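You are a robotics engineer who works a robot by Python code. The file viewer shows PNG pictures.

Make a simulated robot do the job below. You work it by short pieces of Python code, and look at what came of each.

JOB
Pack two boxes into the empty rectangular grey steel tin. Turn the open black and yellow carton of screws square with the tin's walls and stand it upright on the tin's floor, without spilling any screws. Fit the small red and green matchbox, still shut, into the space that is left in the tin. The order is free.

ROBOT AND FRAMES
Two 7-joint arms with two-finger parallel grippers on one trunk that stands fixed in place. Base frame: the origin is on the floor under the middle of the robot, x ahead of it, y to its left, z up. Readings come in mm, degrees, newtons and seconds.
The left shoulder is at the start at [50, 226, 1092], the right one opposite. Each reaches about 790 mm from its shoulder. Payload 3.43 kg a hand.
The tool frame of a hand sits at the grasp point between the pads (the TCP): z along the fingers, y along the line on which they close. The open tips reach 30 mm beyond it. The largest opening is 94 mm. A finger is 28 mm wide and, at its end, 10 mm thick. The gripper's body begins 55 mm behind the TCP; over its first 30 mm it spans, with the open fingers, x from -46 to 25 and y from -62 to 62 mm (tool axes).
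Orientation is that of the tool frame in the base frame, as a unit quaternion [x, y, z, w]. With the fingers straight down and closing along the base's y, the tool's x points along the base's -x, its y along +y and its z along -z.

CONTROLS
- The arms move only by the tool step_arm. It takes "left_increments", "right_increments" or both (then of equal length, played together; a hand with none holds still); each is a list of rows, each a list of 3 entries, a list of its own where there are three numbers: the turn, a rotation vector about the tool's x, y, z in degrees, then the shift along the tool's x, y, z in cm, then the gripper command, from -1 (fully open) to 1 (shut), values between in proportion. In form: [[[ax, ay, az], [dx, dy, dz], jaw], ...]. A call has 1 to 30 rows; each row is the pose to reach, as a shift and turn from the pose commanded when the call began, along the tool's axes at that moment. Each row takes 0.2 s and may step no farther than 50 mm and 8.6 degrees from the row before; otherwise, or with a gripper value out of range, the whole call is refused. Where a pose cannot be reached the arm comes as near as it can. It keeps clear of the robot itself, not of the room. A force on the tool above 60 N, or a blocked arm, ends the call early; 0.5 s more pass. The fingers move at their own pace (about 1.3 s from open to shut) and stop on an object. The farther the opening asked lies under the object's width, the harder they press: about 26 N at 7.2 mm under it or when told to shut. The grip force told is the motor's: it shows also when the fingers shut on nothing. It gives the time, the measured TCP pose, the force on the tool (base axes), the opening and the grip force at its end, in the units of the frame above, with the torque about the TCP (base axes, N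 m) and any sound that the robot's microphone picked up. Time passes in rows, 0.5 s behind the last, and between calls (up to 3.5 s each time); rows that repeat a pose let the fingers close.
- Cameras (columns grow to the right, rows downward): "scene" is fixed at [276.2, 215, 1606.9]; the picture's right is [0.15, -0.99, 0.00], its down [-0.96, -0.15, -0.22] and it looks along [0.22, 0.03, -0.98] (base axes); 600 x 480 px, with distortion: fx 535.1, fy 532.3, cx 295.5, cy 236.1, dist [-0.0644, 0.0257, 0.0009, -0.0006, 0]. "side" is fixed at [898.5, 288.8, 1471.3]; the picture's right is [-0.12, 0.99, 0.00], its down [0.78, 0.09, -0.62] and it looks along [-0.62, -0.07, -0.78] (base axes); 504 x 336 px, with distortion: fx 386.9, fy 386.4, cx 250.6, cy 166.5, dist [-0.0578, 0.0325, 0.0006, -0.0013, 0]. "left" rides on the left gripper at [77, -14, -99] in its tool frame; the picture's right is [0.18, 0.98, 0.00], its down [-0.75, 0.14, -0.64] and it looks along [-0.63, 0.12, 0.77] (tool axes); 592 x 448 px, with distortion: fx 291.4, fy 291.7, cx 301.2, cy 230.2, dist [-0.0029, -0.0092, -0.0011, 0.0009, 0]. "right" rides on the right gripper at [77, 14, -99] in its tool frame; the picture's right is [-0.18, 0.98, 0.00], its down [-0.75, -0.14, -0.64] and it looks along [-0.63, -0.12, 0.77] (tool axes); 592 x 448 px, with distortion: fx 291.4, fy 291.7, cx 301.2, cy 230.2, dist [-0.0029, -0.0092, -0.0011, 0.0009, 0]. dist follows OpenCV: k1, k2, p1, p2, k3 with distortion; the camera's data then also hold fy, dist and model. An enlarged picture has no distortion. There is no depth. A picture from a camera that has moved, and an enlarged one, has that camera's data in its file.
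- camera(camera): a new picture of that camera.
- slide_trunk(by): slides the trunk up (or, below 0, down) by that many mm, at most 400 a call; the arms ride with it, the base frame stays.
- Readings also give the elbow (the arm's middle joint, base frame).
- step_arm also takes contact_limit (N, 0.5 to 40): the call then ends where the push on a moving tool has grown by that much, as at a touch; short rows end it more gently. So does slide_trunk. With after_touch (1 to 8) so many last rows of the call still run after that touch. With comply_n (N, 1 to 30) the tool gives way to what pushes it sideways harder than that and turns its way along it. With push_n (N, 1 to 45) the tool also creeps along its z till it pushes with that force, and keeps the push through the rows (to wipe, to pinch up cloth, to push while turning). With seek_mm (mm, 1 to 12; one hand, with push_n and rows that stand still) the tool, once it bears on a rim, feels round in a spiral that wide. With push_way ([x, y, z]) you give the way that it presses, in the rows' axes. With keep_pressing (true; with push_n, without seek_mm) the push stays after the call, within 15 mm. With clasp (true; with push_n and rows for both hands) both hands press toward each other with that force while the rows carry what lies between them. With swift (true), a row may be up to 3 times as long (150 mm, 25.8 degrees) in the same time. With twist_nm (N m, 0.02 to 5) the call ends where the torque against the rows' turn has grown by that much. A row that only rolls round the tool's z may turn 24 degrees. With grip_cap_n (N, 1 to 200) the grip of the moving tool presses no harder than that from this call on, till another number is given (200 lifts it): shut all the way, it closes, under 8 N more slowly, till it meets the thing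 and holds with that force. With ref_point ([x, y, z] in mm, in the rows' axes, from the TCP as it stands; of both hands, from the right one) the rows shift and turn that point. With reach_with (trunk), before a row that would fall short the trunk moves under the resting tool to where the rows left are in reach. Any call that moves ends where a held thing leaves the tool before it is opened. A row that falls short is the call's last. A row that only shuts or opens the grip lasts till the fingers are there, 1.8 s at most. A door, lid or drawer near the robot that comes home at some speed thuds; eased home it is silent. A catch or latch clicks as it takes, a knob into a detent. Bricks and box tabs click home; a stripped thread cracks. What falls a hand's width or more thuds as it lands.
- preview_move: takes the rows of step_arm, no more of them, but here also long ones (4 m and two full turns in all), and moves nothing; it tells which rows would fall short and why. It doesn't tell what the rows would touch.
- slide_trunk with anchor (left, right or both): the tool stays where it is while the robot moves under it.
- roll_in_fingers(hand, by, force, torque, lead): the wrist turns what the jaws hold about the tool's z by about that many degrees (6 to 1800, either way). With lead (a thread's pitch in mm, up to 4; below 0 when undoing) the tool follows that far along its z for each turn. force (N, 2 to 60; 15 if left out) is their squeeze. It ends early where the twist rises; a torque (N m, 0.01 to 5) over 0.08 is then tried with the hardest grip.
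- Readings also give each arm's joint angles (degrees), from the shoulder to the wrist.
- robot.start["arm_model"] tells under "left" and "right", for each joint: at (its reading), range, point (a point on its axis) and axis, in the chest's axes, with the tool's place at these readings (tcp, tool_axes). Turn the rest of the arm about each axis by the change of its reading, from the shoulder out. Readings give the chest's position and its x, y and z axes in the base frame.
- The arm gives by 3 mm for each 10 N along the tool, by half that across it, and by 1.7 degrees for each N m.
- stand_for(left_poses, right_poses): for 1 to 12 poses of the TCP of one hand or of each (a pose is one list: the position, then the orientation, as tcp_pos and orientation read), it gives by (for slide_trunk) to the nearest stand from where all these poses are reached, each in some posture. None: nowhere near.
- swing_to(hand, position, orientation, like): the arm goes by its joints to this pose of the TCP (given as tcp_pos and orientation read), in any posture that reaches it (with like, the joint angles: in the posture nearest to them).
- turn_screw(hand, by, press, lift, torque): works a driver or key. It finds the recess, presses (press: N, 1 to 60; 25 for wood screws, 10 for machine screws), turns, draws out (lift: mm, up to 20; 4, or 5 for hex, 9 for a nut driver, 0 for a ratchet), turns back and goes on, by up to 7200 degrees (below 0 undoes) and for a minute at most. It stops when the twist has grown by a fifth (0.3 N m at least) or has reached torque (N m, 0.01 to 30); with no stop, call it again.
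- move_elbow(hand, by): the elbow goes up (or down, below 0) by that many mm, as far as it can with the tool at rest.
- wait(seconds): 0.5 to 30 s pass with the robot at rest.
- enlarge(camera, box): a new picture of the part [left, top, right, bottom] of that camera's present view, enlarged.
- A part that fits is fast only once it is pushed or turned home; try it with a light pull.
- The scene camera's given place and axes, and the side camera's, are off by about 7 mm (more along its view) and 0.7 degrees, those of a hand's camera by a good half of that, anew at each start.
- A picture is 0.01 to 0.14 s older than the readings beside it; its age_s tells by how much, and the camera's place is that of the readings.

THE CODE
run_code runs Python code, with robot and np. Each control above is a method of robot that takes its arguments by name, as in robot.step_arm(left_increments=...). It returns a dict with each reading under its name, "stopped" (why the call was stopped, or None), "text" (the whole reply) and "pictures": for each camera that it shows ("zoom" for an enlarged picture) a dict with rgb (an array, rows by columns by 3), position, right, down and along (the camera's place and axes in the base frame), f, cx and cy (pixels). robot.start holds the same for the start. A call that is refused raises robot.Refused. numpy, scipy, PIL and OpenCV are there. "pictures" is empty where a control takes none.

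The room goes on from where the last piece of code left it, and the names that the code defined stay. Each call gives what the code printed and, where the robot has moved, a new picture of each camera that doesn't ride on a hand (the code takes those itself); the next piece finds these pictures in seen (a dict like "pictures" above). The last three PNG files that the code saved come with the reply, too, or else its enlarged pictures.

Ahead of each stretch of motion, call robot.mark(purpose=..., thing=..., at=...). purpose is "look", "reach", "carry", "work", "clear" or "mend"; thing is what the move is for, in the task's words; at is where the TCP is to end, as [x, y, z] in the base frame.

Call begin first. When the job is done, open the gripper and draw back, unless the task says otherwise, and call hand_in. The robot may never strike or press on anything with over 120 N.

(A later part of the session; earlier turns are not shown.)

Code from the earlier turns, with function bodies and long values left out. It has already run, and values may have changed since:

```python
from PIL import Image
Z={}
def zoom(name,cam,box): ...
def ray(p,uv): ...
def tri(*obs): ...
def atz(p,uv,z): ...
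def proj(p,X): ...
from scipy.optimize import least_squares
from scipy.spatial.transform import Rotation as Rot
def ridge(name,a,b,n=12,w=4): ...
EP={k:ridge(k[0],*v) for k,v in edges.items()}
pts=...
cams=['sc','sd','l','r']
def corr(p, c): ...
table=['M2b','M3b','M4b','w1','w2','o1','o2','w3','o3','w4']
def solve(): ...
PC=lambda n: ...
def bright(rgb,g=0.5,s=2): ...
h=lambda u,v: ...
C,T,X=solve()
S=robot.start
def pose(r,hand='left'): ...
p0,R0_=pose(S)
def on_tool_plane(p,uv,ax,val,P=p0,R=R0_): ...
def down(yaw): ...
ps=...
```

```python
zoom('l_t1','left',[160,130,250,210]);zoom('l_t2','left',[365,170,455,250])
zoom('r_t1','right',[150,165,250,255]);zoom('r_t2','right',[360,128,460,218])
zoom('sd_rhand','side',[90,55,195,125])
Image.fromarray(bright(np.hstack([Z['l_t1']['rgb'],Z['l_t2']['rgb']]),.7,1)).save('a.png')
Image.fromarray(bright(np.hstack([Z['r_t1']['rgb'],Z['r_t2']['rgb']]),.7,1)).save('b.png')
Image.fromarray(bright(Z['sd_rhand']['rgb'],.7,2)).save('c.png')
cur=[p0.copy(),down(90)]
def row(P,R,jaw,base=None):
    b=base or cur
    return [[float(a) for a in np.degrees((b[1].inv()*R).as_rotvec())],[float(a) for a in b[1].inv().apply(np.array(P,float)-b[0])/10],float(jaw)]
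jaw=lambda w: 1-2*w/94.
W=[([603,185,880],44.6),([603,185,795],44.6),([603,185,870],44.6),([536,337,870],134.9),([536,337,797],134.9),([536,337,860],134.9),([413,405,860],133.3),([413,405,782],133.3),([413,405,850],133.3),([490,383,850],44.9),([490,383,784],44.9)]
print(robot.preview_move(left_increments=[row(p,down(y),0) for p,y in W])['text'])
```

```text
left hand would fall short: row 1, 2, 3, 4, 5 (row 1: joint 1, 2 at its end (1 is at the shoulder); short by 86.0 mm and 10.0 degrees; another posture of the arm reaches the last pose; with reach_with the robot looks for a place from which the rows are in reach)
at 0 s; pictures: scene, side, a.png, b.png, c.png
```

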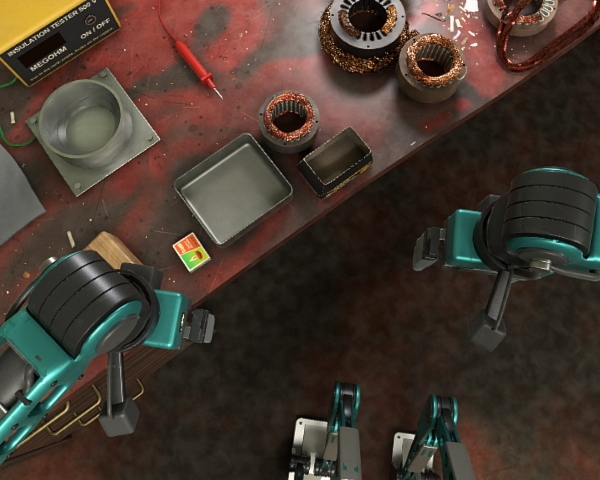

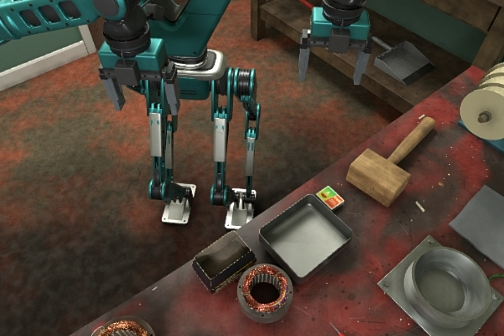

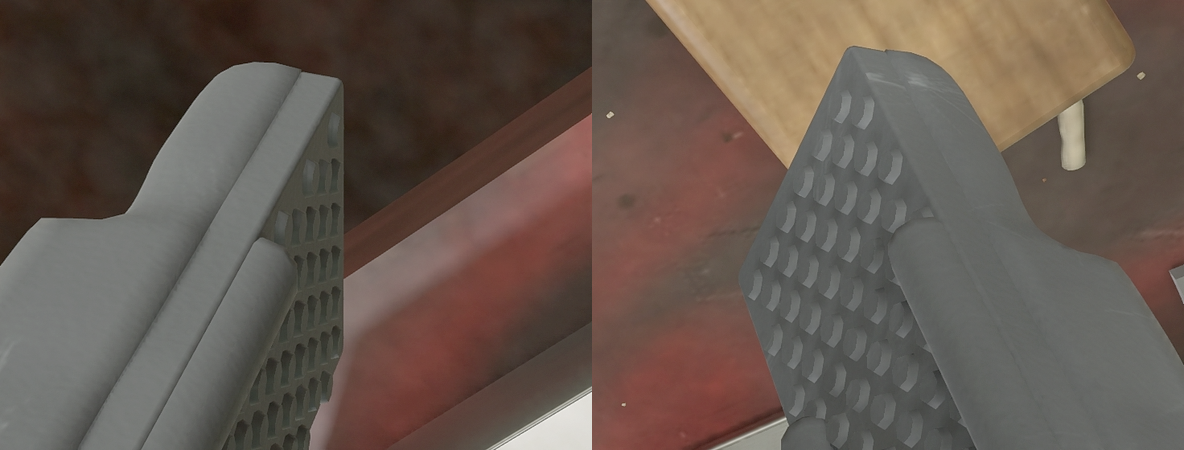

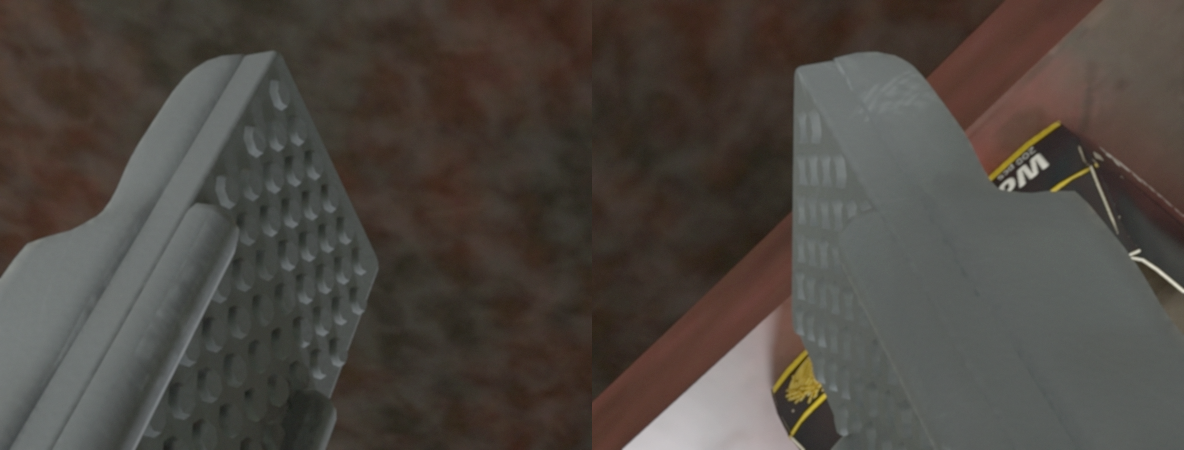

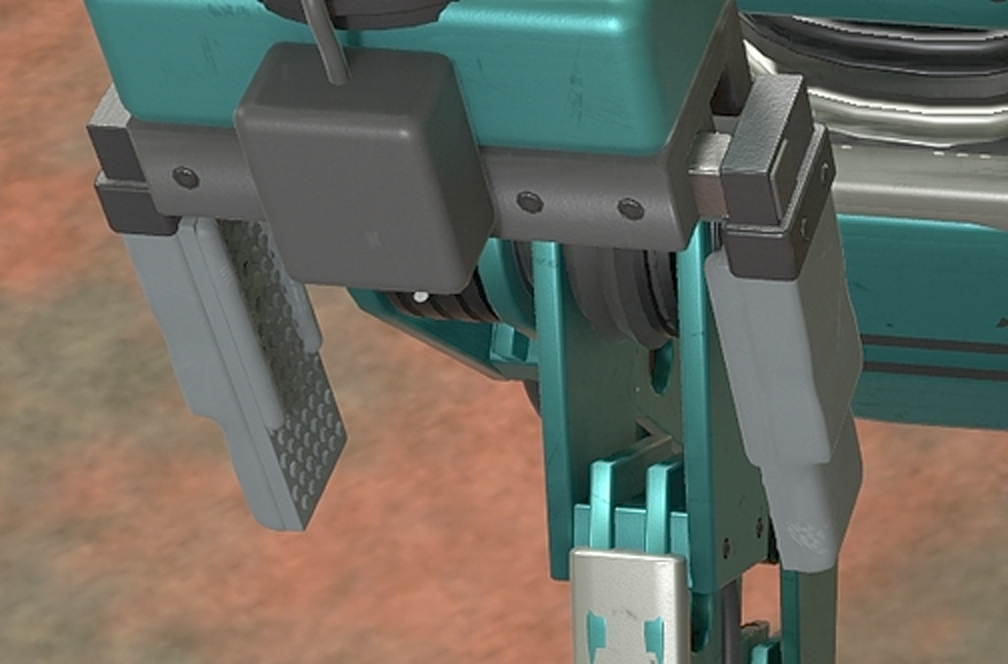

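```python
AM=S['arm_model']['left'];rng=np.array(AM['range'])
def fk(q,chest=np.array([-0.0,0.,1092.1])):
    R=Rot.identity();t=np.zeros(3);P=[]
    for i in range(7):
        p=np.array(AM['point'][i]);P.append(R.apply(p)+t+chest)
        Ri=Rot.from_rotvec(np.radians(q[i]-AM['at'][i])*np.array(AM['axis'][i]))
        t=t+R.apply(p-Ri.apply(p));R=R*Ri
    return R.apply(AM['tcp'])+t+chest,R*Rot.from_matrix(np.array(AM['tool_axes']).T),np.array(P)
def ik(P,R,q0,dz=0,wm=1):
    ch=np.array([0,0,1092.1+dz])
    def f(q):
        p,r,_=fk(q,ch);m=np.minimum(q-rng[:,0],rng[:,1]-q)
        return np.r_[(p-P),np.degrees((r.inv()*R).as_rotvec())*5,wm*3/(m+3)]
    s=least_squares(f,np.clip(q0,rng[:,0]+1,rng[:,1]-1),bounds=(rng[:,0],rng[:,1]))
    return s.x,np.linalg.norm(s.fun[:6]),fk(s.x,ch)[2][3]
for dz in (0,-50,-100):
    q=np.array([90,15,70,55,90,-100,40.]);print('dz',dz)
    for p,y in [([580,210,920],44.6)]+W:
        q,e,el=ik(np.array(p),down(y),q,dz);print(p,y,q,round(e,1),el)
```

```text
dz 0
[580, 210, 920] 44.6 [  98.4   28.7 -102.6   63.1  100.4  -85.8  -12.2] 0.0 [ 323.7  354.3 1128. ]
[603, 185, 880] 44.6 [ 91.4  21.1 -98.5  52.   95.9 -84.5 -14.9] 0.0 [ 340.6  316.6 1096.1]
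[603, 185, 795] 44.6 [ 79.3  18.9 -90.8  46.7  85.5 -80.  -17.1] 0.0 [ 338.9  304.8 1037.5]
[603, 185, 870] 44.6 [ 90.   21.1 -97.7  51.7  94.7 -83.9 -14.9] 0.0 [ 340.7  316.2 1089.3]
[536, 337, 870] 134.9 [ 91.3  49.3 -98.3  74.7  92.8 -83.2  70. ] 0.0 [ 263.2  443.1 1094. ]
[536, 337, 797] 134.9 [ 78.3  47.6 -90.9  71.2  85.5 -78.5  69. ] 0.0 [ 265.2  436.4 1047.3]
[536, 337, 860] 134.9 [ 89.5  49.2 -97.3  74.4  91.7 -82.5  70. ] 0.0 [ 263.5  442.7 1087.7]
[413, 405, 860] 133.3 [ 81.5  76.1 -87.8 102.1  86.7 -84.5  69.4] 0.0 [ 141.5  515.8 1079.2]
[413, 405, 782] 133.3 [ 60.7  72.8 -76.6  98.   79.4 -76.7  68.8] 0.0 [ 147.   510.1 1043.1]
[413, 405, 850] 133.3 [ 78.5  75.9 -86.1 101.8  85.8 -83.5  69.4] 0.0 [ 142.   515.4 1074.8]
[490, 383, 850] 44.9 [ 86.3  60.9 -94.4  84.3  89.  -82.2 -21.5] 0.0 [ 215.1  481.2 1080. ]
[490, 383, 784] 44.9 [ 72.9  58.6 -86.9  80.6  83.  -77.2 -22.6] 0.0 [ 218.1  474.4 1041.5]
dz -50
[580, 210, 920] 44.6 [ 105.4   27.5 -106.3   61.4  106.3  -88.8  -13.6] 0.0 [ 320.   348.7 1110.7]
[603, 185, 880] 44.6 [  98.2   20.8 -102.4   51.9  101.9  -87.4  -15.4] 0.0 [ 338.7  315.  1079.4]
[603, 185, 795] 44.6 [ 86.4  20.7 -95.6  50.7  91.7 -82.6 -15.3] 0.0 [ 340.7  314.1 1022.2]
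[603, 185, 870] 44.6 [  96.9   20.9 -101.6   52.1  100.7  -86.8  -15.2] 0.0 [ 339.2  315.8 1072.9]
[536, 337, 870] 134.9 [ 100.2   49.1 -103.3   74.9   97.9  -86.4   69.7] 0.0 [ 261.2  442.4 1075.6]
[536, 337, 797] 134.9 [ 87.1  49.  -96.   74.   90.4 -81.7  69.9] 0.0 [ 263.9  442.  1029.4]
[536, 337, 860] 134.9 [  98.4   49.2 -102.3   75.    96.9  -85.8   69.9] 0.0 [ 261.7  442.9 1069.3]
[413, 405, 860] 133.3 [ 97.4  76.5 -97.2 102.6  91.7 -89.6  69.4] 0.0 [ 140.1  516.3 1051.4]
[413, 405, 782] 133.3 [ 73.3  75.3 -83.2 101.1  84.  -81.6  69.3] 0.0 [ 143.1  514.5 1016.8]
[413, 405, 850] 133.3 [ 94.1  76.5 -95.2 102.6  90.7 -88.6  69.4] 0.0 [ 140.3  516.4 1046.9]
[490, 383, 850] 44.9 [  97.1   61.1 -100.5   85.2   93.8  -86.1  -21.5] 0.0 [ 213.1  482.2 1058.8]
[490, 383, 784] 44.9 [ 82.9  60.5 -92.5  83.7  87.5 -81.  -21.7] 0.0 [ 215.7  480.2 1020.7]
dz -100
[580, 210, 920] 44.6 [ 112.    25.2 -110.2   57.6  112.2  -92.1  -16.1] 0.0 [ 315.   337.7 1091.7]
[603, 185, 880] 44.6 [ 104.7   19.2 -106.3   49.4  107.8  -90.6  -17.1] 0.0 [ 335.1  307.5 1061. ]
[603, 185, 795] 44.6 [ 93.4  21.1 -99.7  52.2  97.7 -85.3 -14.9] 0.0 [ 340.2  316.7 1006.2]
[603, 185, 870] 44.6 [ 103.4   19.6 -105.5   50.1  106.6  -89.9  -16.7] 0.0 [ 335.9  309.5 1054.8]
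[536, 337, 870] 134.9 [ 108.8   47.7 -108.3   73.4  103.2  -89.7   68.6] 0.0 [ 259.   437.4 1056.9]
[536, 337, 797] 134.9 [  96.1   49.3 -101.    75.    95.5  -84.9   70. ] 0.0 [ 262.2  443.2 1011.1]
[536, 337, 860] 134.9 [ 107.2   48.1 -107.3   73.9  102.1  -89.1   68.9] 0.0 [ 259.4  438.8 1050.6]
[413, 405, 860] 133.3 [ 113.7   75.2 -107.4  101.6   96.9  -94.3   69. ] 0.0 [ 140.5  514.5 1025.4]
[413, 405, 782] 133.3 [ 88.3  76.5 -91.8 102.5  88.9 -86.8  69.4] 0.0 [140.7 516.3 988.9]
[413, 405, 850] 133.3 [ 110.6   75.6 -105.4  101.9   95.9  -93.4   69.1] 0.0 [ 140.3  515.  1020.4]
[490, 383, 850] 44.9 [ 107.8   60.2 -106.6   84.4   98.8  -89.8  -22.1] 0.0 [ 211.6  479.6 1038. ]
[490, 383, 784] 44.9 [ 93.6  61.2 -98.5  85.1  92.2 -84.9 -21.4] 0.0 [213.7 482.3 999.6]
at 0 s; pictures: none, as the robot has not moved
```

```python
P1=np.array([585,203,895.]);q1,e,el=ik(P1,down(44.6),np.array([95,25,-100,58,98,-85,-13.]))
q0=np.array(AM['at'])
for f in np.linspace(0,1,9):
    p,r,J=fk(q0+(q1-q0)*f);print(round(f,2),p,np.round(r.apply([0,0,1]),2).tolist(),J[3],J[5])
print(q1)
pr,Rr=pose(S,'right')
for n,uv,pt,(P,R) in [('l_t1',(344,79),(14,-47,30),(p0,R0_)),('l_t1',(343,358),(-14,-47,30),(p0,R0_)),('l_t2',(257,44),(14,47,30),(p0,R0_)),('l_t2',(146,280),(-14,47,30),(p0,R0_)),
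  ('r_t1',(275,50),(14,-47,30),(pr,Rr)),('r_t1',(379,268),(-14,-47,30),(pr,Rr)),('r_t2',(204,65),(14,47,30),(pr,Rr)),('r_t2',(201,330),(-14,47,30),(pr,Rr)),
  ('sd_rhand',h(303,532),(-14,-47,30),(pr,Rr)),('sd_rhand',h(348,438),(14,-47,30),(pr,Rr)),('sd_rhand',h(786,569),(-14,47,30),(pr,Rr)),
  ('sd_lhand',h(248,549),(-14,-47,30),(p0,R0_)),('sd_lhand',h(655,578),(-14,47,30),(p0,R0_))]:
    Xw=P+R.apply(pt);o,d=ray(Z[n],uv);o2,d2=ray(PC(n),uv)
    print(n,pt,'raw',R.inv().apply(o+d*((Xw-o)@d)-Xw),'corr',R.inv().apply(o2+d2*((Xw-o2)@d2)-Xw))
```

```text
0.0 [ 293.7  370.5 1021.5] [0.0, -0.0, -1.0] [  42.6  519.5 1171.5] [ 293.7  370.5 1211.5]
0.12 [325.7 379.1 995.4] [0.02, -0.19, -0.98] [  56.1  528.7 1121. ] [ 321.4  415.6 1181.8]
0.25 [362.  372.8 963.1] [0.02, -0.34, -0.94] [  84.8  527.8 1077.3] [ 357.9  437.7 1141.6]
0.38 [401.  350.3 930.4] [-0.01, -0.44, -0.9] [ 125.2  516.9 1045.1] [ 402.3  433.5 1101.2]
0.5 [439.8 315.2 902. ] [-0.05, -0.47, -0.88] [ 172.8  496.8 1027.9] [ 449.9  405.3 1068.9]
0.62 [476.2 275.1 881.1] [-0.1, -0.45, -0.89] [ 222.1  468.3 1027.1] [ 495.1  359.9 1050. ]
0.75 [510.4 238.7 870. ] [-0.12, -0.35, -0.93] [ 267.5  432.8 1042.3] [ 533.5  305.9 1046.2]
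0.88 [545.7 213.6 872.4] [-0.09, -0.2, -0.98] [ 304.4  391.7 1071.3] [ 563.4  251.7 1057.7]
1.0 [585. 203. 895.] [0.0, -0.0, -1.0] [ 328.9  346.5 1110.4] [ 585.  203. 1085.]
[  94.5   27.1 -100.6   61.    97.7  -84.5  -12.3]
l_t1 (14, -47, 30) raw [1.6 1.3 1.1] corr [ 2.4 -1.   0.9]
l_t1 (-14, -47, 30) raw [1.7 0.9 1.4] corr [ 1.6 -1.1  0.8]
l_t2 (14, 47, 30) raw [1.3 0.9 0.2] corr [2.6 2.2 0.1]
l_t2 (-14, 47, 30) raw [1.8 1.  0.8] corr [2.2 2.4 0.3]
r_t1 (14, -47, 30) raw [ 2.7 -3.8 -0.6] corr [ 2.4 -2.1  0.1]
r_t1 (-14, -47, 30) raw [ 2.6 -3.9 -0.1] corr [ 2.2 -2.1  0.5]
r_t2 (14, 47, 30) raw [ 1.8 -2.   1.3] corr [ 2.  -0.2  1. ]
r_t2 (-14, 47, 30) raw [ 0.6 -2.1  0.9] corr [ 0.9 -0.2  0.7]
sd_rhand (-14, -47, 30) raw [ 3.5  2.2 -2.1] corr [ 2.  -2.2 -3.3]
sd_rhand (14, -47, 30) raw [ 2.9  2.1 -1.8] corr [ 1.6 -2.1 -2.9]
sd_rhand (-14, 47, 30) raw [ 4.1  3.8 -2.5] corr [ 2.6  0.2 -2.6]
sd_lhand (-14, -47, 30) raw [ 3.3 -1.  -4. ] corr [ 2.  -1.3 -2.4]
sd_lhand (-14, 47, 30) raw [ 3.4 -0.1 -4.3] corr [ 1.6  0.8 -2.2]
at 0 s; pictures: none, as the robot has not moved
```

```python
P1=np.array([580,208,915.]);q1,e,el=ik(P1,down(44.6),q1)
robot.mark(purpose='reach',thing='carton of screws',at=[601,187,797])
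r=robot.swing_to(hand='left',position=P1.tolist(),orientation=down(44.6).as_quat().tolist(),like=[float(a) for a in q1])
print(r['text']);cur=[P1.copy(),down(44.6)];r1=r
L1=robot.camera(camera='left')['pictures']['left'];Image.fromarray(bright(L1['rgb'],.8,2)).save('a.png')
```

```text
time: 3.5
left_tcp_pos: [581.4, 207.9, 915.9]
left_orientation: [0.387, 0.922, -0.001, -0.001]
left_force: [-0.2, -0.3, -0.2]
left_moment: [0.03, 0.0, -0.02]
left_opening: 94.1
left_grasp_force: 0.1
left_joint angles: [98.7, 28.1, -104.3, 62.7, 101.6, -84.7, -12.4]
left_elbow: [323.9, 350.9, 1130.0]
right_tcp_pos: [407.7, 40.6, 1015.5]
right_orientation: [0.001, 1.0, 0.0, 0.0]
right_force: [0.2, 0.1, -0.9]
right_moment: [0.01, 0.0, 0.02]
right_opening: 93.8
right_grasp_force: 0.0
right_joint angles: [94.5, 5.6, -74.2, 87.3, -86.1, 106.4, -97.1]
right_elbow: [353.4, -235.7, 1119.1]
trunk travel left (down, up): [-120.0, 147.0]
chest position: [-0.6, 0.2, 1092.1]
chest axes: [[1.0, 0.0, -0.0001], [0.0, 1.0, 0.0001], [0.0001, -0.0001, 1.0]]
at 3 s; pictures: scene, side, a.png
```

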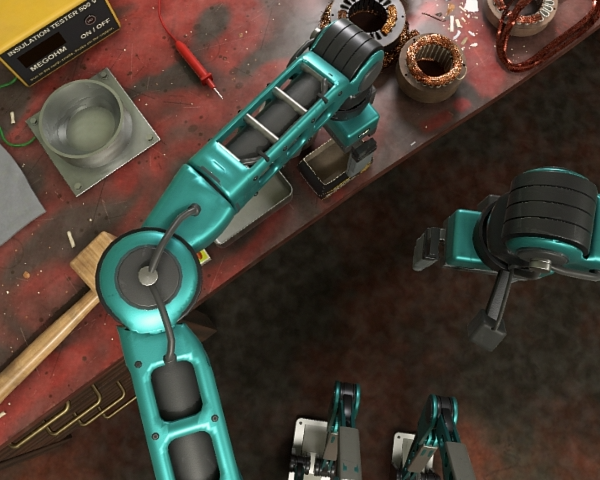

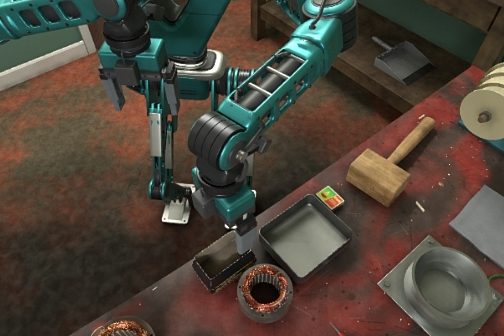

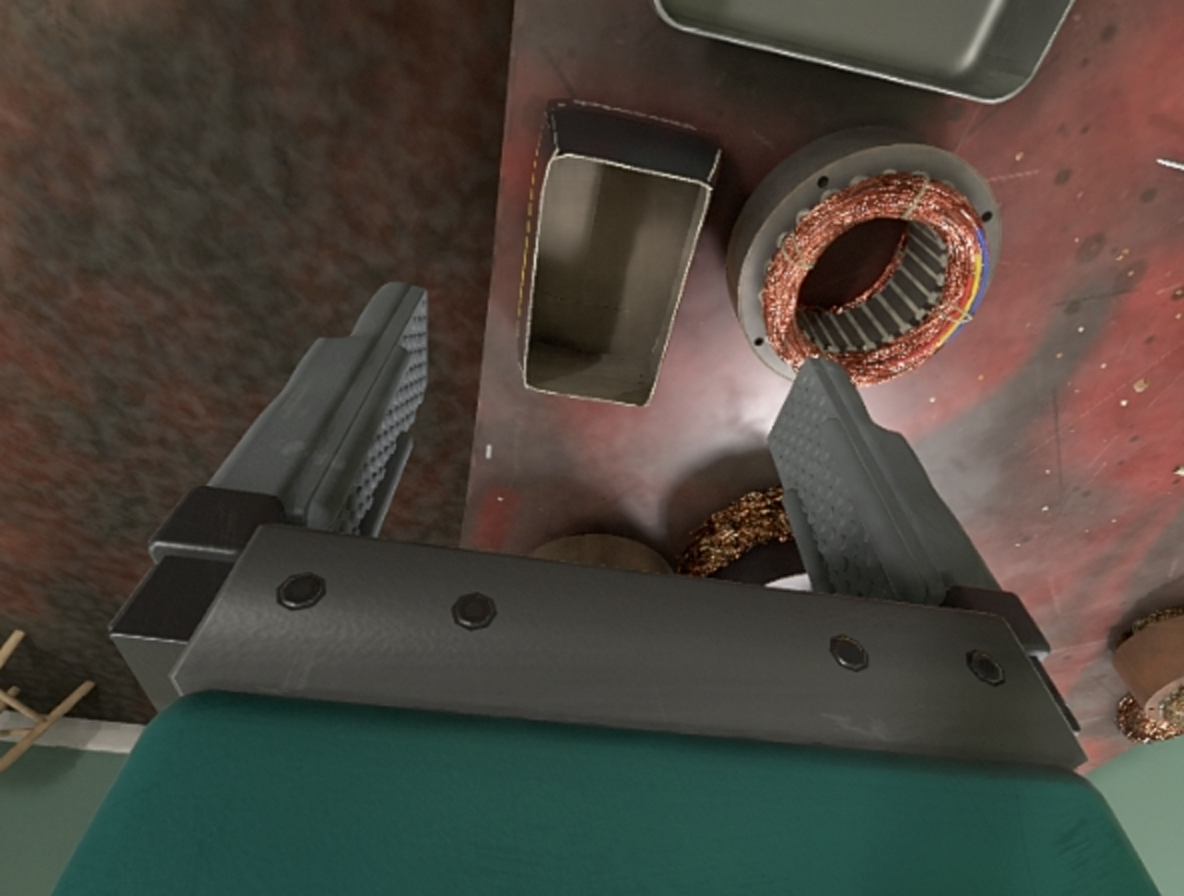

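```python
zoom('l_c1','left',[220,35,400,215]);zoom('l_s1','left',[350,50,592,215]);zoom('l_tin1','left',[315,0,550,120]);zoom('sd_h1','side',[175,190,285,300])
Image.fromarray(bright(Z['l_c1']['rgb'],.6,2)).save('a.png')
Image.fromarray(bright(Z['l_s1']['rgb'],.8,2)).save('b.png')
Image.fromarray(bright(Z['l_tin1']['rgb'],.8,2)).save('c.png')
```

```text
at 3 s; pictures: a.png, b.png, c.png
```

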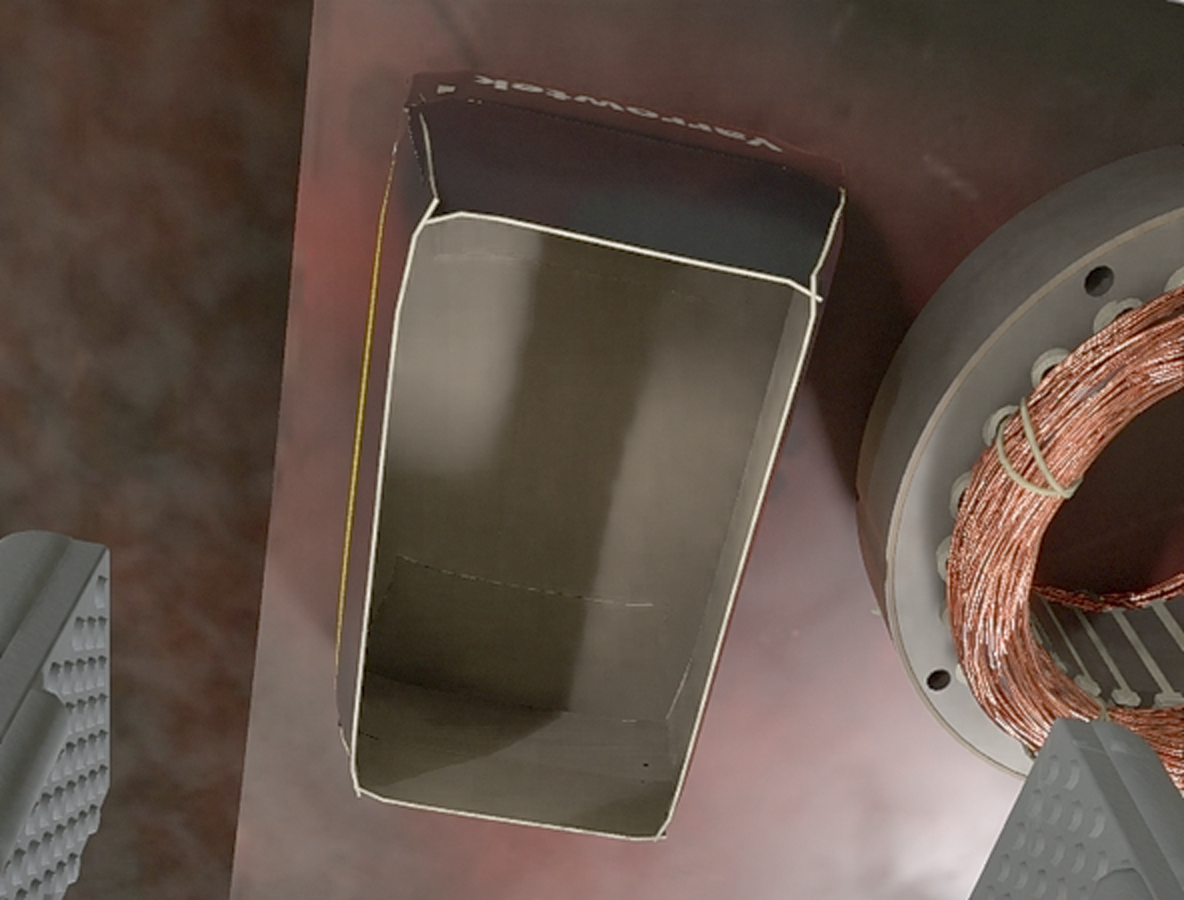

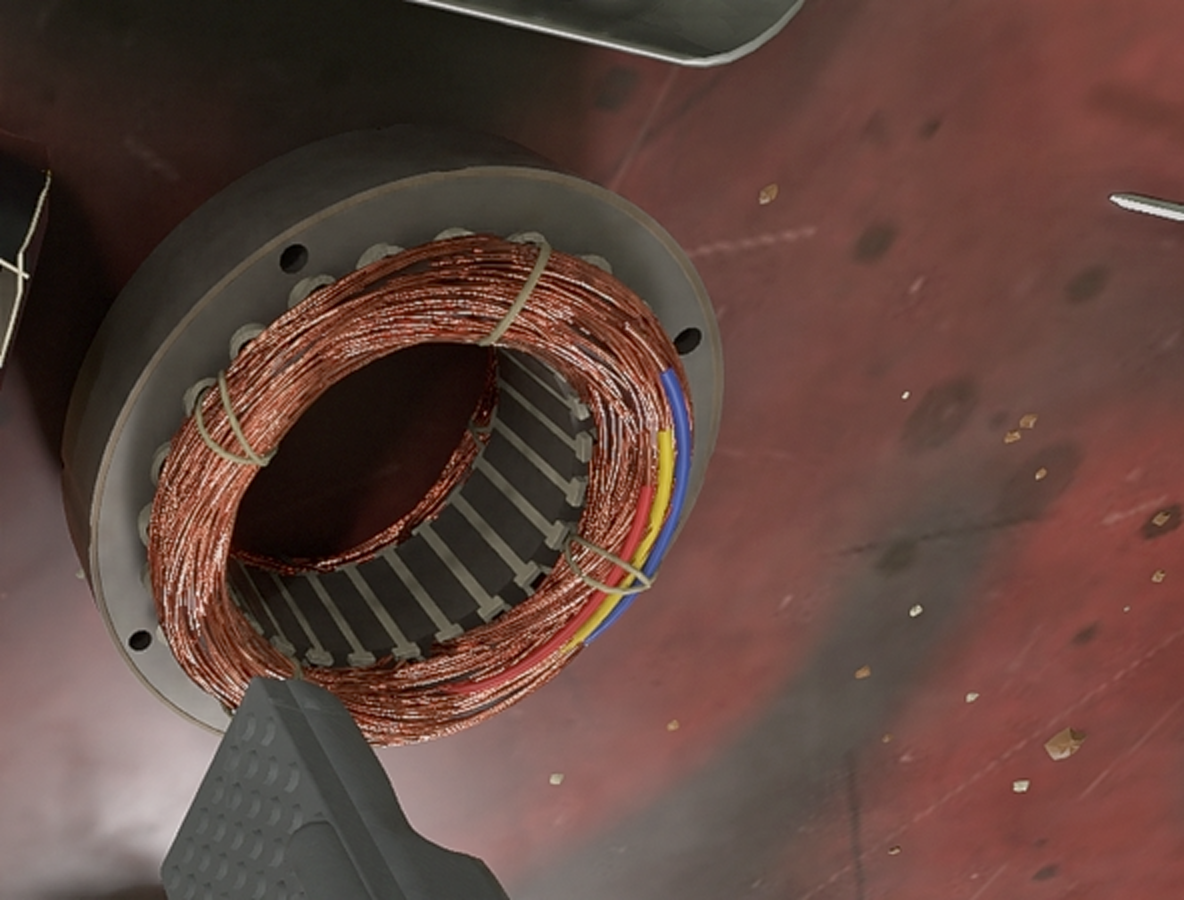

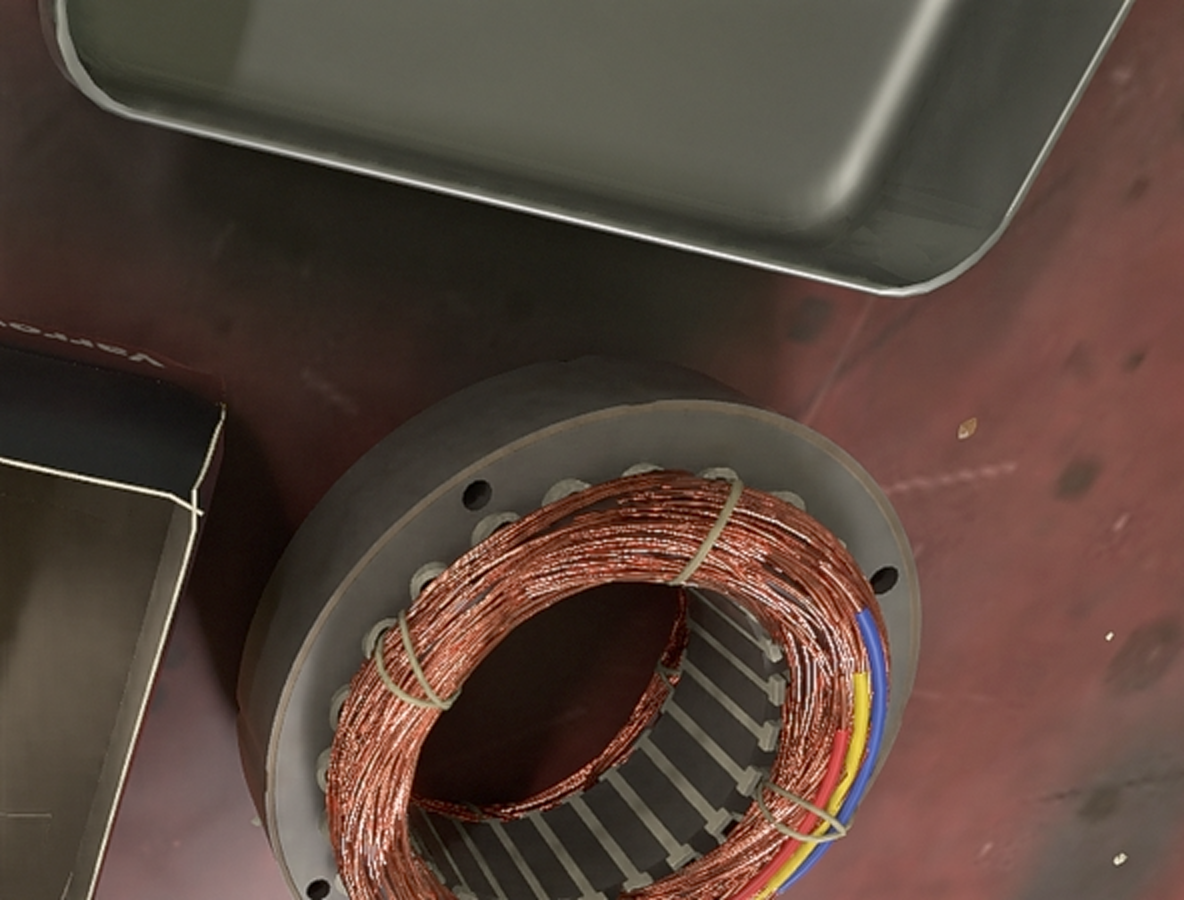

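```python
pts['A'].append(('l_c1',h(660,837)));pts['B'].append(('l_c1',h(357,791)));pts['C'].append(('l_c1',h(425,221)));pts['D'].append(('l_c1',h(813,296)))
pts['A'][0]=('sc_carton',h(734,95));pts['B'][0]=('sc_carton',h(961,371));pts['D'][0]=('sc_carton',h(232,450));pts['C'][0]=('sc_carton',h(464,733))
pts['C'][1]=('sd_carton',h(556,73));pts['D'][1]=('sd_carton',h(705,240));pts['A'][1]=('sd_carton',h(367,487));pts['B'][1]=('sd_carton',h(228,303))
pts['h1'].append(('l_s1',h(688,341)));pts['h2'].append(('l_s1',h(140,640)));pts['h3']=[('sc_stator',(368,352)),('l_s1',h(293,258))]
pts['o2'].append(('l_s1',h(768,194)));pts['tip'].append(('l_s1',h(1109,198)));pts['w5']=[('sc_stator',(167.5,101)),('l_s1',h(905,395))]
EP[('l_tin1','right')]=ridge('l_tin1',h(140,117),h(870,290));EP[('l_tin1','far')]=ridge('l_tin1',h(1015,208),h(1125,8),n=6)
known=[('l_t1',(344,79),(14,-47,30),(p0,R0_)),('l_t1',(343,358),(-14,-47,30),(p0,R0_)),('l_t2',(257,44),(14,47,30),(p0,R0_)),('l_t2',(146,280),(-14,47,30),(p0,R0_)),
  ('r_t1',(275,50),(14,-47,30),(pr,Rr)),('r_t1',(379,268),(-14,-47,30),(pr,Rr)),('r_t2',(204,65),(14,47,30),(pr,Rr)),('r_t2',(201,330),(-14,47,30),(pr,Rr)),
  ('sd_rhand',h(303,532),(-14,-47,30),(pr,Rr)),('sd_rhand',h(348,438),(14,-47,30),(pr,Rr)),('sd_rhand',h(783,569),(-14,47,30),(pr,Rr)),
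  ('sd_lhand',h(248,549),(-14,-47,30),(p0,R0_)),('sd_lhand',h(655,578),(-14,47,30),(p0,R0_))]
def corr(p,c):
    M=np.array([p['right'],p['down'],p['along']]).T
    M2=M@Rot.from_rotvec(np.radians(c[3:6])).as_matrix()
    q=dict(p);q['position']=np.array(p['position'])+M@c[:3];q['right'],q['down'],q['along']=M2.T
    q['f']=p['f']*(1+c[6]/100)
    if 'fy' in p:q['fy']=p['fy']*(1+c[6]/100)
    return q
def solve(sf=.7):
    names=list(pts)
    X0=np.array([tri(*[(Z[n],uv) for n,uv in pts[k]])[0] for k in names])
    def res(x):
        C=dict(zip(cams,x[:28].reshape(4,7)));T=x[28:35];X=x[35:].reshape(-1,3);r=[]
        P={n:corr(Z[n],C[n.split('_')[0]]) for n in Z}
        def e(n,Xk,uv,mm):
            d=(Xk-P[n]['position'])@P[n]['along'];s=np.hypot(1.2,mm*P[n]['f']/d);return list((proj(P[n],Xk)-uv)/s)
        for c in cams:
            sg=np.r_[np.array([3.5,3.5,6,.4,.4,.4])*(1 if c in('sc','sd') else .55),sf];r+=list(C[c]/sg)
        for k,Xk in zip(names,X):
            for n,uv in pts[k]: r+=e(n,Xk,uv,.2)
            if k in table: r.append((Xk[2]-T[6]-(0 if k[0]=='M' else 1))/.7)
        for n,uv,pt,(Pp,R) in known: r+=e(n,Pp+R.apply(pt),uv,.7)
        cx,cy,zr,th,Lh,Wh,_=T;u=np.array([np.cos(np.radians(th)),np.sin(np.radians(th)),0]);v=np.array([-u[1],u[0],0])
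        for (n,ee),E in EP.items():
            nn,hh={'far':(u,Wh),'near':(-u,Wh),'left':(v,Lh),'right':(-v,Lh)}[ee]
            for uv in E: r.append(((atz(P[n],uv,zr)-[cx,cy,zr])@nn-hh)/1.2)
        return np.array(r)
    s=least_squares(res,np.r_[np.zeros(28),[520,350,795,45,75,65,755],X0.ravel()],loss='soft_l1')
    sd=np.sqrt(np.diag(np.linalg.inv(s.jac.T@s.jac)))
    C=dict(zip(cams,s.x[:28].reshape(4,7)));X=dict(zip(names,s.x[35:].reshape(-1,3)))
    print('cost',s.cost,len(s.fun),np.abs(s.fun).max())
    for c in C: print(c,np.round(C[c],2).tolist())
    print('tin',s.x[28:35],sd[28:35])
    return C,s.x[28:35],X
table.append('w5')
C,T,X=solve(.01);C,T,X=solve(.7)
for k in X: print(k,X[k])
cc=sum(X[k] for k in 'ABCD')/4;vv=(X['C']-X['B']+X['D']-X['A']);yawc=np.degrees(np.arctan2(vv[1],vv[0]))-90
U=lambda a:np.array([np.cos(np.radians(a)),np.sin(np.radians(a)),0])
loc=lambda P:np.array([(P-cc)@U(yawc),(P-cc)@U(yawc+90),P[2]-T[6]])
print(cc,yawc)
for uv in [(403,108),(388,180),(375,280),(358,430),(345,580),(336,680),(338,725),(845,188),(832,270),(800,380),(745,580),(470,100),(760,160)]:
    print(uv,loc(atz(PC('l_c1'),h(*uv),T[6]+23)))
for uv in [(415,73),(480,69),(760,126),(840,162)]: print('bottom',uv,loc(atz(PC('l_c1'),h(*uv),T[6])))
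for uv in [(887,600),(900,490),(950,375),(910,680),(960,740)]: print('stator',uv,loc(atz(PC('l_c1'),h(*uv),X['h2'][2])))
for n,o in {'Dm':[('sc_carton',h(155,540)),('sd_carton',h(748,300)),('r_carton',h(955,457)),('l_c1',h(843,187))],'Cm':[('sc_carton',h(432,850)),('r_carton',h(657,214)),('l_c1',h(412,103))]}.items():
    a,b=tri(*[(PC(a),b) for a,b in o]);print(n,loc(a),np.array(b))
```

```text
cost 33.10815635059682 399 2.438317151642525
sc [-0.24, -0.06, 14.63, -0.02, -0.1, 0.48, 0.0]
sd [0.26, 4.3, -6.16, -0.15, -0.19, 0.36, -0.0]
l [-2.84, 1.04, -2.69, -0.34, 0.39, -0.4, -0.0]
r [3.38, 0.75, 3.46, -0.07, 0.04, -0.05, 0.0]
tin [524.  352.9 789.2  45.1  74.1  64.1 747.9] [0.7 0.6 0.9 0.2 0.2 0.2 1. ]
cost 32.4725304982935 399 2.3720861427939495
sc [-0.05, 0.09, 8.66, -0.01, -0.11, 0.47, 0.69]
sd [0.44, 4.37, -5.22, -0.15, -0.2, 0.36, -0.14]
l [-2.77, 1.04, -2.37, -0.33, 0.38, -0.41, -0.09]
r [3.2, 0.76, 2.8, -0.06, 0.11, -0.06, 0.38]
tin [524.1 352.9 789.2  45.1  74.1  64.1 747.7] [0.7 0.7 0.9 0.2 0.2 0.2 1.1]
A [646.8 183.9 802.8]
B [608.8 146.1 803.1]
C [544.2 210.5 803.8]
D [582.1 248.7 802.9]
M1 [448.6 409.  762.6]
M2 [411.8 374.  762.4]
M3 [384.9 402.4 762.2]
M4 [422.  437.4 762.2]
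M2b [411.5 374.  748. ]
M3b [385.1 402.5 747.9]
M4b [421.7 437.3 748.2]
w1 [369.8 435.2 748.4]
w2 [367.5 427.2 748.6]
o1 [449.9 462.7 748.6]
h1 [651.5 328.6 794. ]
h2 [651.6 237.4 793.9]
o2 [661.1 361.1 748.7]
w3 [658.5 231.1 748.7]
tip [686.7 402.7 761.4]
o3 [505.5 453.  748.8]
w4 [479.1 417.1 748.7]
Cb [533.6 212.  752.7]
Bb [608.3 138.2 751.5]
h3 [605.8 282.9 794. ]
w5 [713.4 376.3 748.8]
[595.5 197.3 803.2] 45.04290724479958
(403, 108) [-32.9  52.   23. ]
(388, 180) [-34.   42.2  23. ]
(375, 280) [-34.4  27.9  23. ]
(358, 430) [-34.7   4.1  23. ]
(345, 580) [-34.3 -23.   23. ]
(336, 680) [-34.1 -43.3  23. ]
(338, 725) [-32.9 -52.9  23. ]
(845, 188) [34.  53.8 23. ]
(832, 270) [35.6 42.4 23. ]
(800, 380) [35.5 25.4 23. ]
(745, 580) [36.  -9.9 23. ]
(470, 100) [-23.4  54.8  23. ]
(760, 160) [20.3 55.1 23. ]
bottom (415, 73) [-32.9  53.1   0. ]
bottom (480, 69) [-22.9  55.5   0. ]
bottom (760, 126) [22.7 56.   0. ]
bottom (840, 162) [37.  53.4  0. ]
stator (887, 600) [54.6  1.  46.2]
stator (900, 490) [50.5 18.9 46.2]
stator (950, 375) [51.9 36.8 46.2]
stator (910, 680) [ 63.3 -12.2  46.2]
stator (960, 740) [ 75.9 -21.8  46.2]
Dm [33.  54.4 24.4] [2.2 0.8 1.4 0.4]
Cm [-31.8  53.6  27.2] [0.5 0.4 0.3]
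at 3 s; pictures: none, as the robot has not moved
```

```python
from scipy.interpolate import PchipInterpolator
last=r
def brief(r):
    p,R=pose(r);y=R.apply([0,1,0]);print('t',r['time'],'stop',r['stopped'],'tcp',p,'yaw',round(np.degrees(np.arctan2(y[1],y[0])),2),'z',np.round(R.apply([0,0,1]),4).tolist(),'F',r['left_force'],'M',r['left_moment'],'open',r['left_opening'],'grip',r['left_grasp_force'],'q',r['left_joint angles'],'chest',r['chest position'])
    for l in r['text'].split('\n'):
        if not l.startswith(('left_','right_','time','trunk','chest')): print('  >',l)
def play(poses,**kw):
    global last
    b=pose(last);last=robot.step_arm(left_increments=[row(p,down(y),j,b) for p,y,j in poses],**kw);brief(last);return last
def yaw_now():
    y=pose(last)[1].apply([0,1,0]);return np.degrees(np.arctan2(y[1],y[0]))
ss=lambda t:(lambda s:s*s*(3-2*s))(np.clip(t,0,1))
def line(P,yaw,j,n,xy=(0,1),zz=(0,1),ease=True):
    p=pose(last)[0];y0=yaw_now();P=np.array(P,float);o=[];e=ss if ease else (lambda t:np.clip(t,0,1))
    for i in range(1,n+1):
        t=i/n;a=e((t-xy[0])/(xy[1]-xy[0]));b=e((t-zz[0])/(zz[1]-zz[0]))
        o.append((p+(P-p)*[a,a,b],y0+(yaw-y0)*a,j))
    return o
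G=cc+U(yawc)*0.3-U(yawc+90)*13;G[2]=795.5;print(G)
robot.mark(purpose='reach',thing='carton of screws',at=G.tolist())
play(line([G[0],G[1],838],yawc,jaw(78),7,xy=(0,.85)))
r2=last
zoom('l_c2','left',[150,20,470,290]);zoom('sd_h2','side',[175,215,285,310]);zoom('r_h2','right',[385,130,545,260])
Image.fromarray(bright(Z['l_c2']['rgb'],.6,2)).save('a.png');Image.fromarray(bright(Z['sd_h2']['rgb'],.7,2)).save('b.png')
```

```text
[604.9 188.3 795.5]
t 5.1 stop None tcp [604.1 188.5 837.3] yaw 45.08 z [0.0045, 0.0003, -1.0] F [0.0, -0.5, 0.3] M [-0.01, 0.01, 0.02] open 78.0 grip 0.0 q [89.0, 20.3, -103.8, 50.3, 98.2, -78.3, -15.7] chest [-0.6, 0.3, 1092.1]
  > left joints allow a turn about the tool's z of: [150.0, -190.0]
at 5 s; pictures: scene, side, a.png, b.png
```

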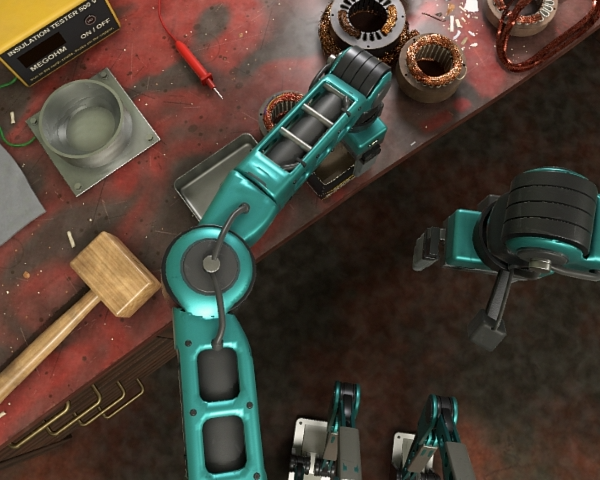

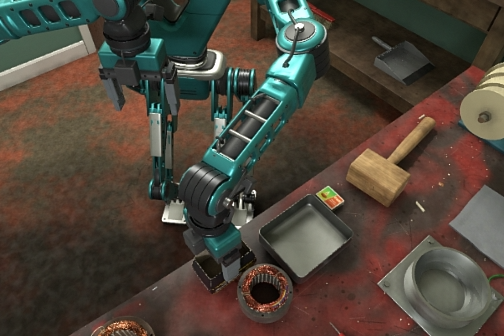

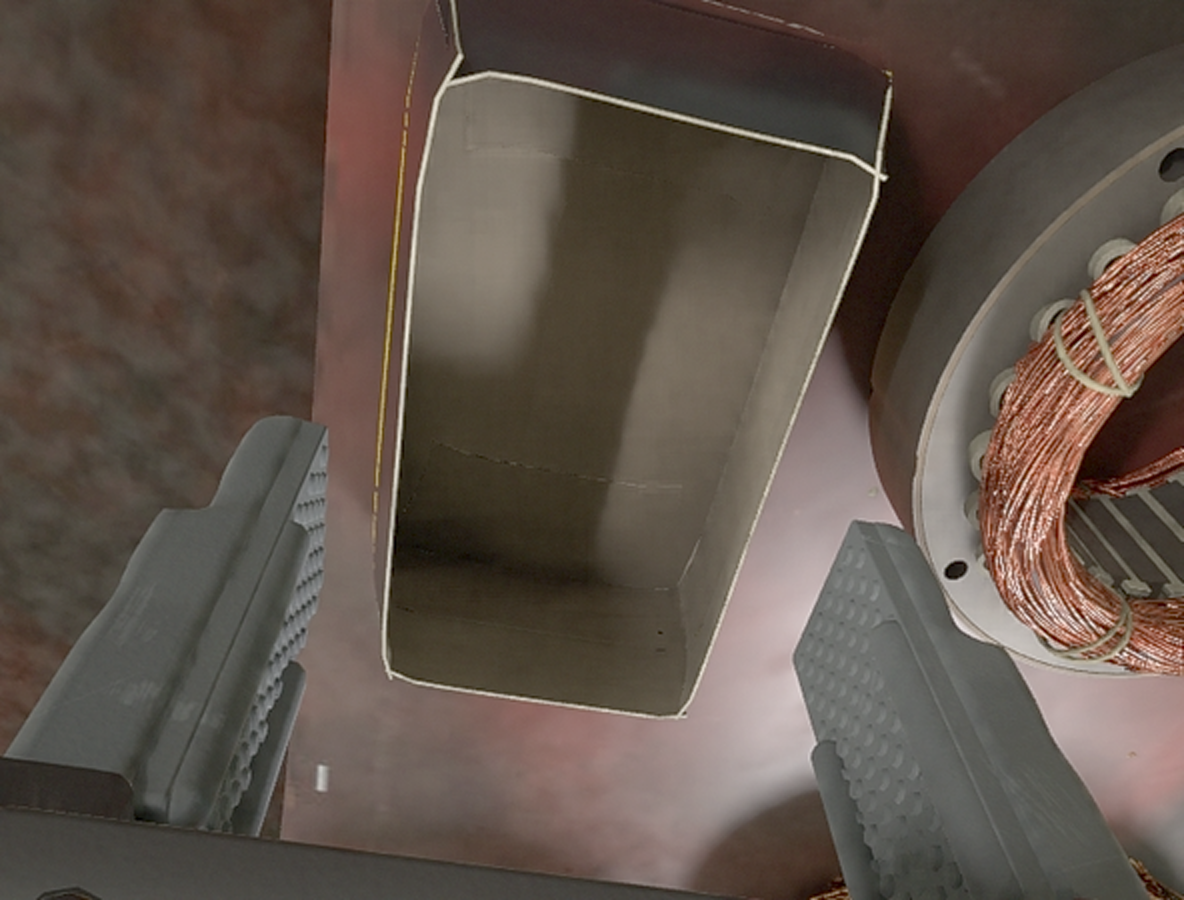

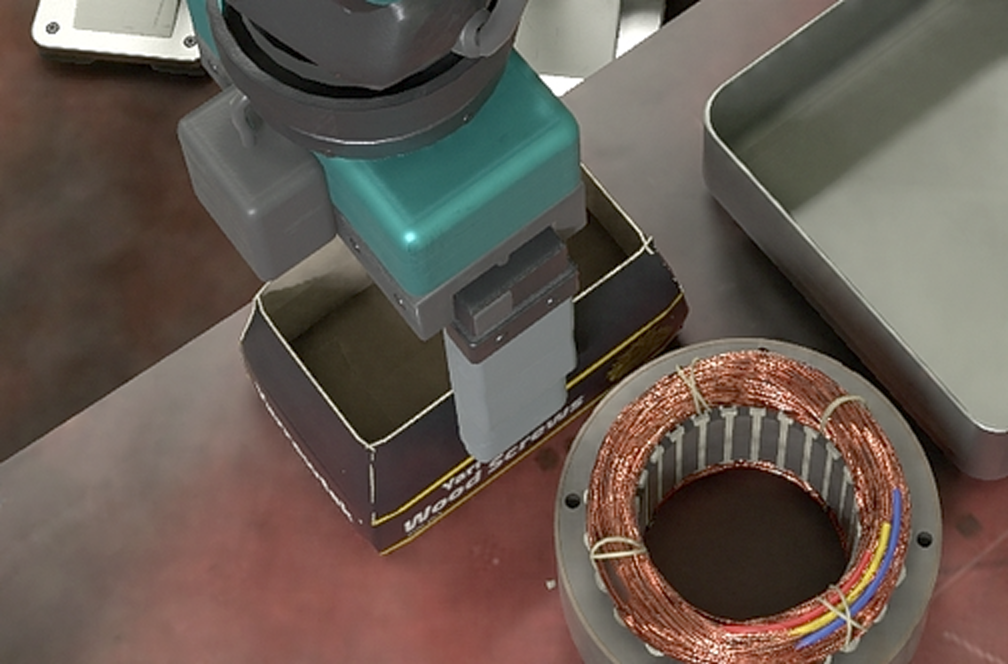

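```python
pts['A'].append(('l_c2',h(682,715)));pts['B'].append(('l_c2',h(389,673)));pts['C'].append(('l_c2',h(448,84)));pts['D'].append(('l_c2',h(877,174)));pts['h2'].append(('l_c2',h(956,570)))
known+=[('l_c2',h(329,426),(14,-39,30),pose(r2)),('l_c2',h(853,518),(14,39,30),pose(r2)),('l_c2',h(792,658),(-14,39,30),pose(r2))]
C,T,X=solve()
p2,R2=pose(r2);tl=lambda P:R2.inv().apply(P-p2)
for k in ['A','B','C','D','h2']:print(k,X[k],tl(X[k]))
for uv in [(406,120),(390,330),(377,490),(373,560)]:print('belt',tl(atz(PC('l_c2'),h(*uv),T[6]+24)))
for uv in [(912,490),(918,550),(940,380),(947,605)]:print('stator',tl(atz(PC('l_c2'),h(*uv),X['h2'][2])))
```

```text
cost 41.64501921513129 415 2.89752361491615
sc [-0.44, 0.56, 9.34, 0.03, -0.09, 0.59, 0.69]
sd [-1.0, 4.66, -3.93, -0.11, -0.1, 0.4, -0.19]
l [-3.74, 0.09, -3.49, -0.53, 0.46, -0.21, 0.3]
r [3.19, 0.84, 2.7, -0.04, 0.11, 0.01, 0.39]
tin [524.1 352.6 789.8  45.   74.   64.  748.7] [0.6 0.5 0.9 0.2 0.2 0.2 1. ]
A [646.4 183.7 803.6] [-33.2  26.4  33.9]
B [608.3 146.  803.8] [-32.9 -27.2  33.5]
C [544.  210.4 804.3] [ 58.1 -27.1  32.8]
D [581.8 248.5 803.5] [58.2 26.6 33.7]
h2 [651.2 237.1 794.9] [ 1.  67.5 42.6]
belt [ 47.  -34.8  64.3]
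belt [ 15.6 -34.7  64.4]
belt [-15.  -34.9  64.5]
belt [-30.7 -34.6  64.5]
stator [13.9 53.8 42.5]
stator [ 3.3 59.7 42.6]
stator [32.1 50.2 42.5]
stator [-6.5 69.7 42.7]
at 5 s; pictures: none, as the robot has not moved
```

```python
cc=sum(X[k] for k in 'ABCD')/4
G=cc-U(yawc+90)*14.5-U(yawc)*.2;G[2]=796.5
robot.mark(purpose='reach',thing='carton of screws',at=G.tolist())
play(line(G,yawc,jaw(78),8,xy=(0,.4),ease=False),contact_limit=5)
if not last['stopped']:
    play([(pose(last)[0],yaw_now(),1)],grip_cap_n=12)
r3=last
zoom('l_c3','left',[130,0,500,290]);zoom('sd_h3','side',[175,215,285,310]);zoom('r_h3','right',[385,130,545,260])
Image.fromarray(bright(Z['l_c3']['rgb'],.6,2)).save('a.png');Image.fromarray(bright(Z['sd_h3']['rgb'],.7,2)).save('b.png')
```

```text
t 7.1 stop None tcp [605.4 186.7 795.4] yaw 44.97 z [-0.0018, 0.0008, -1.0] F [-0.5, 0.7, -0.4] M [0.02, -0.01, 0.01] open 78.0 grip 0.1 q [85.4, 17.6, -106.2, 45.6, 99.5, -74.6, -17.7] chest [-0.6, 0.3, 1091.7]
  > left joints allow a turn about the tool's z of: [150.0, -190.0]
t 7.9 stop None tcp [605.5 186.8 795.5] yaw 44.97 z [-0.0018, 0.0008, -1.0] F [-0.5, 0.3, 0.8] M [-0.03, -0.04, -0.02] open 72.0 grip 10.3 q [85.4, 17.6, -106.1, 45.5, 99.4, -74.6, -17.8] chest [-0.6, 0.3, 1091.7]
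  > left joints allow a turn about the tool's z of: [150.0, -190.0]
at 8 s; pictures: scene, side, a.png, b.png
```

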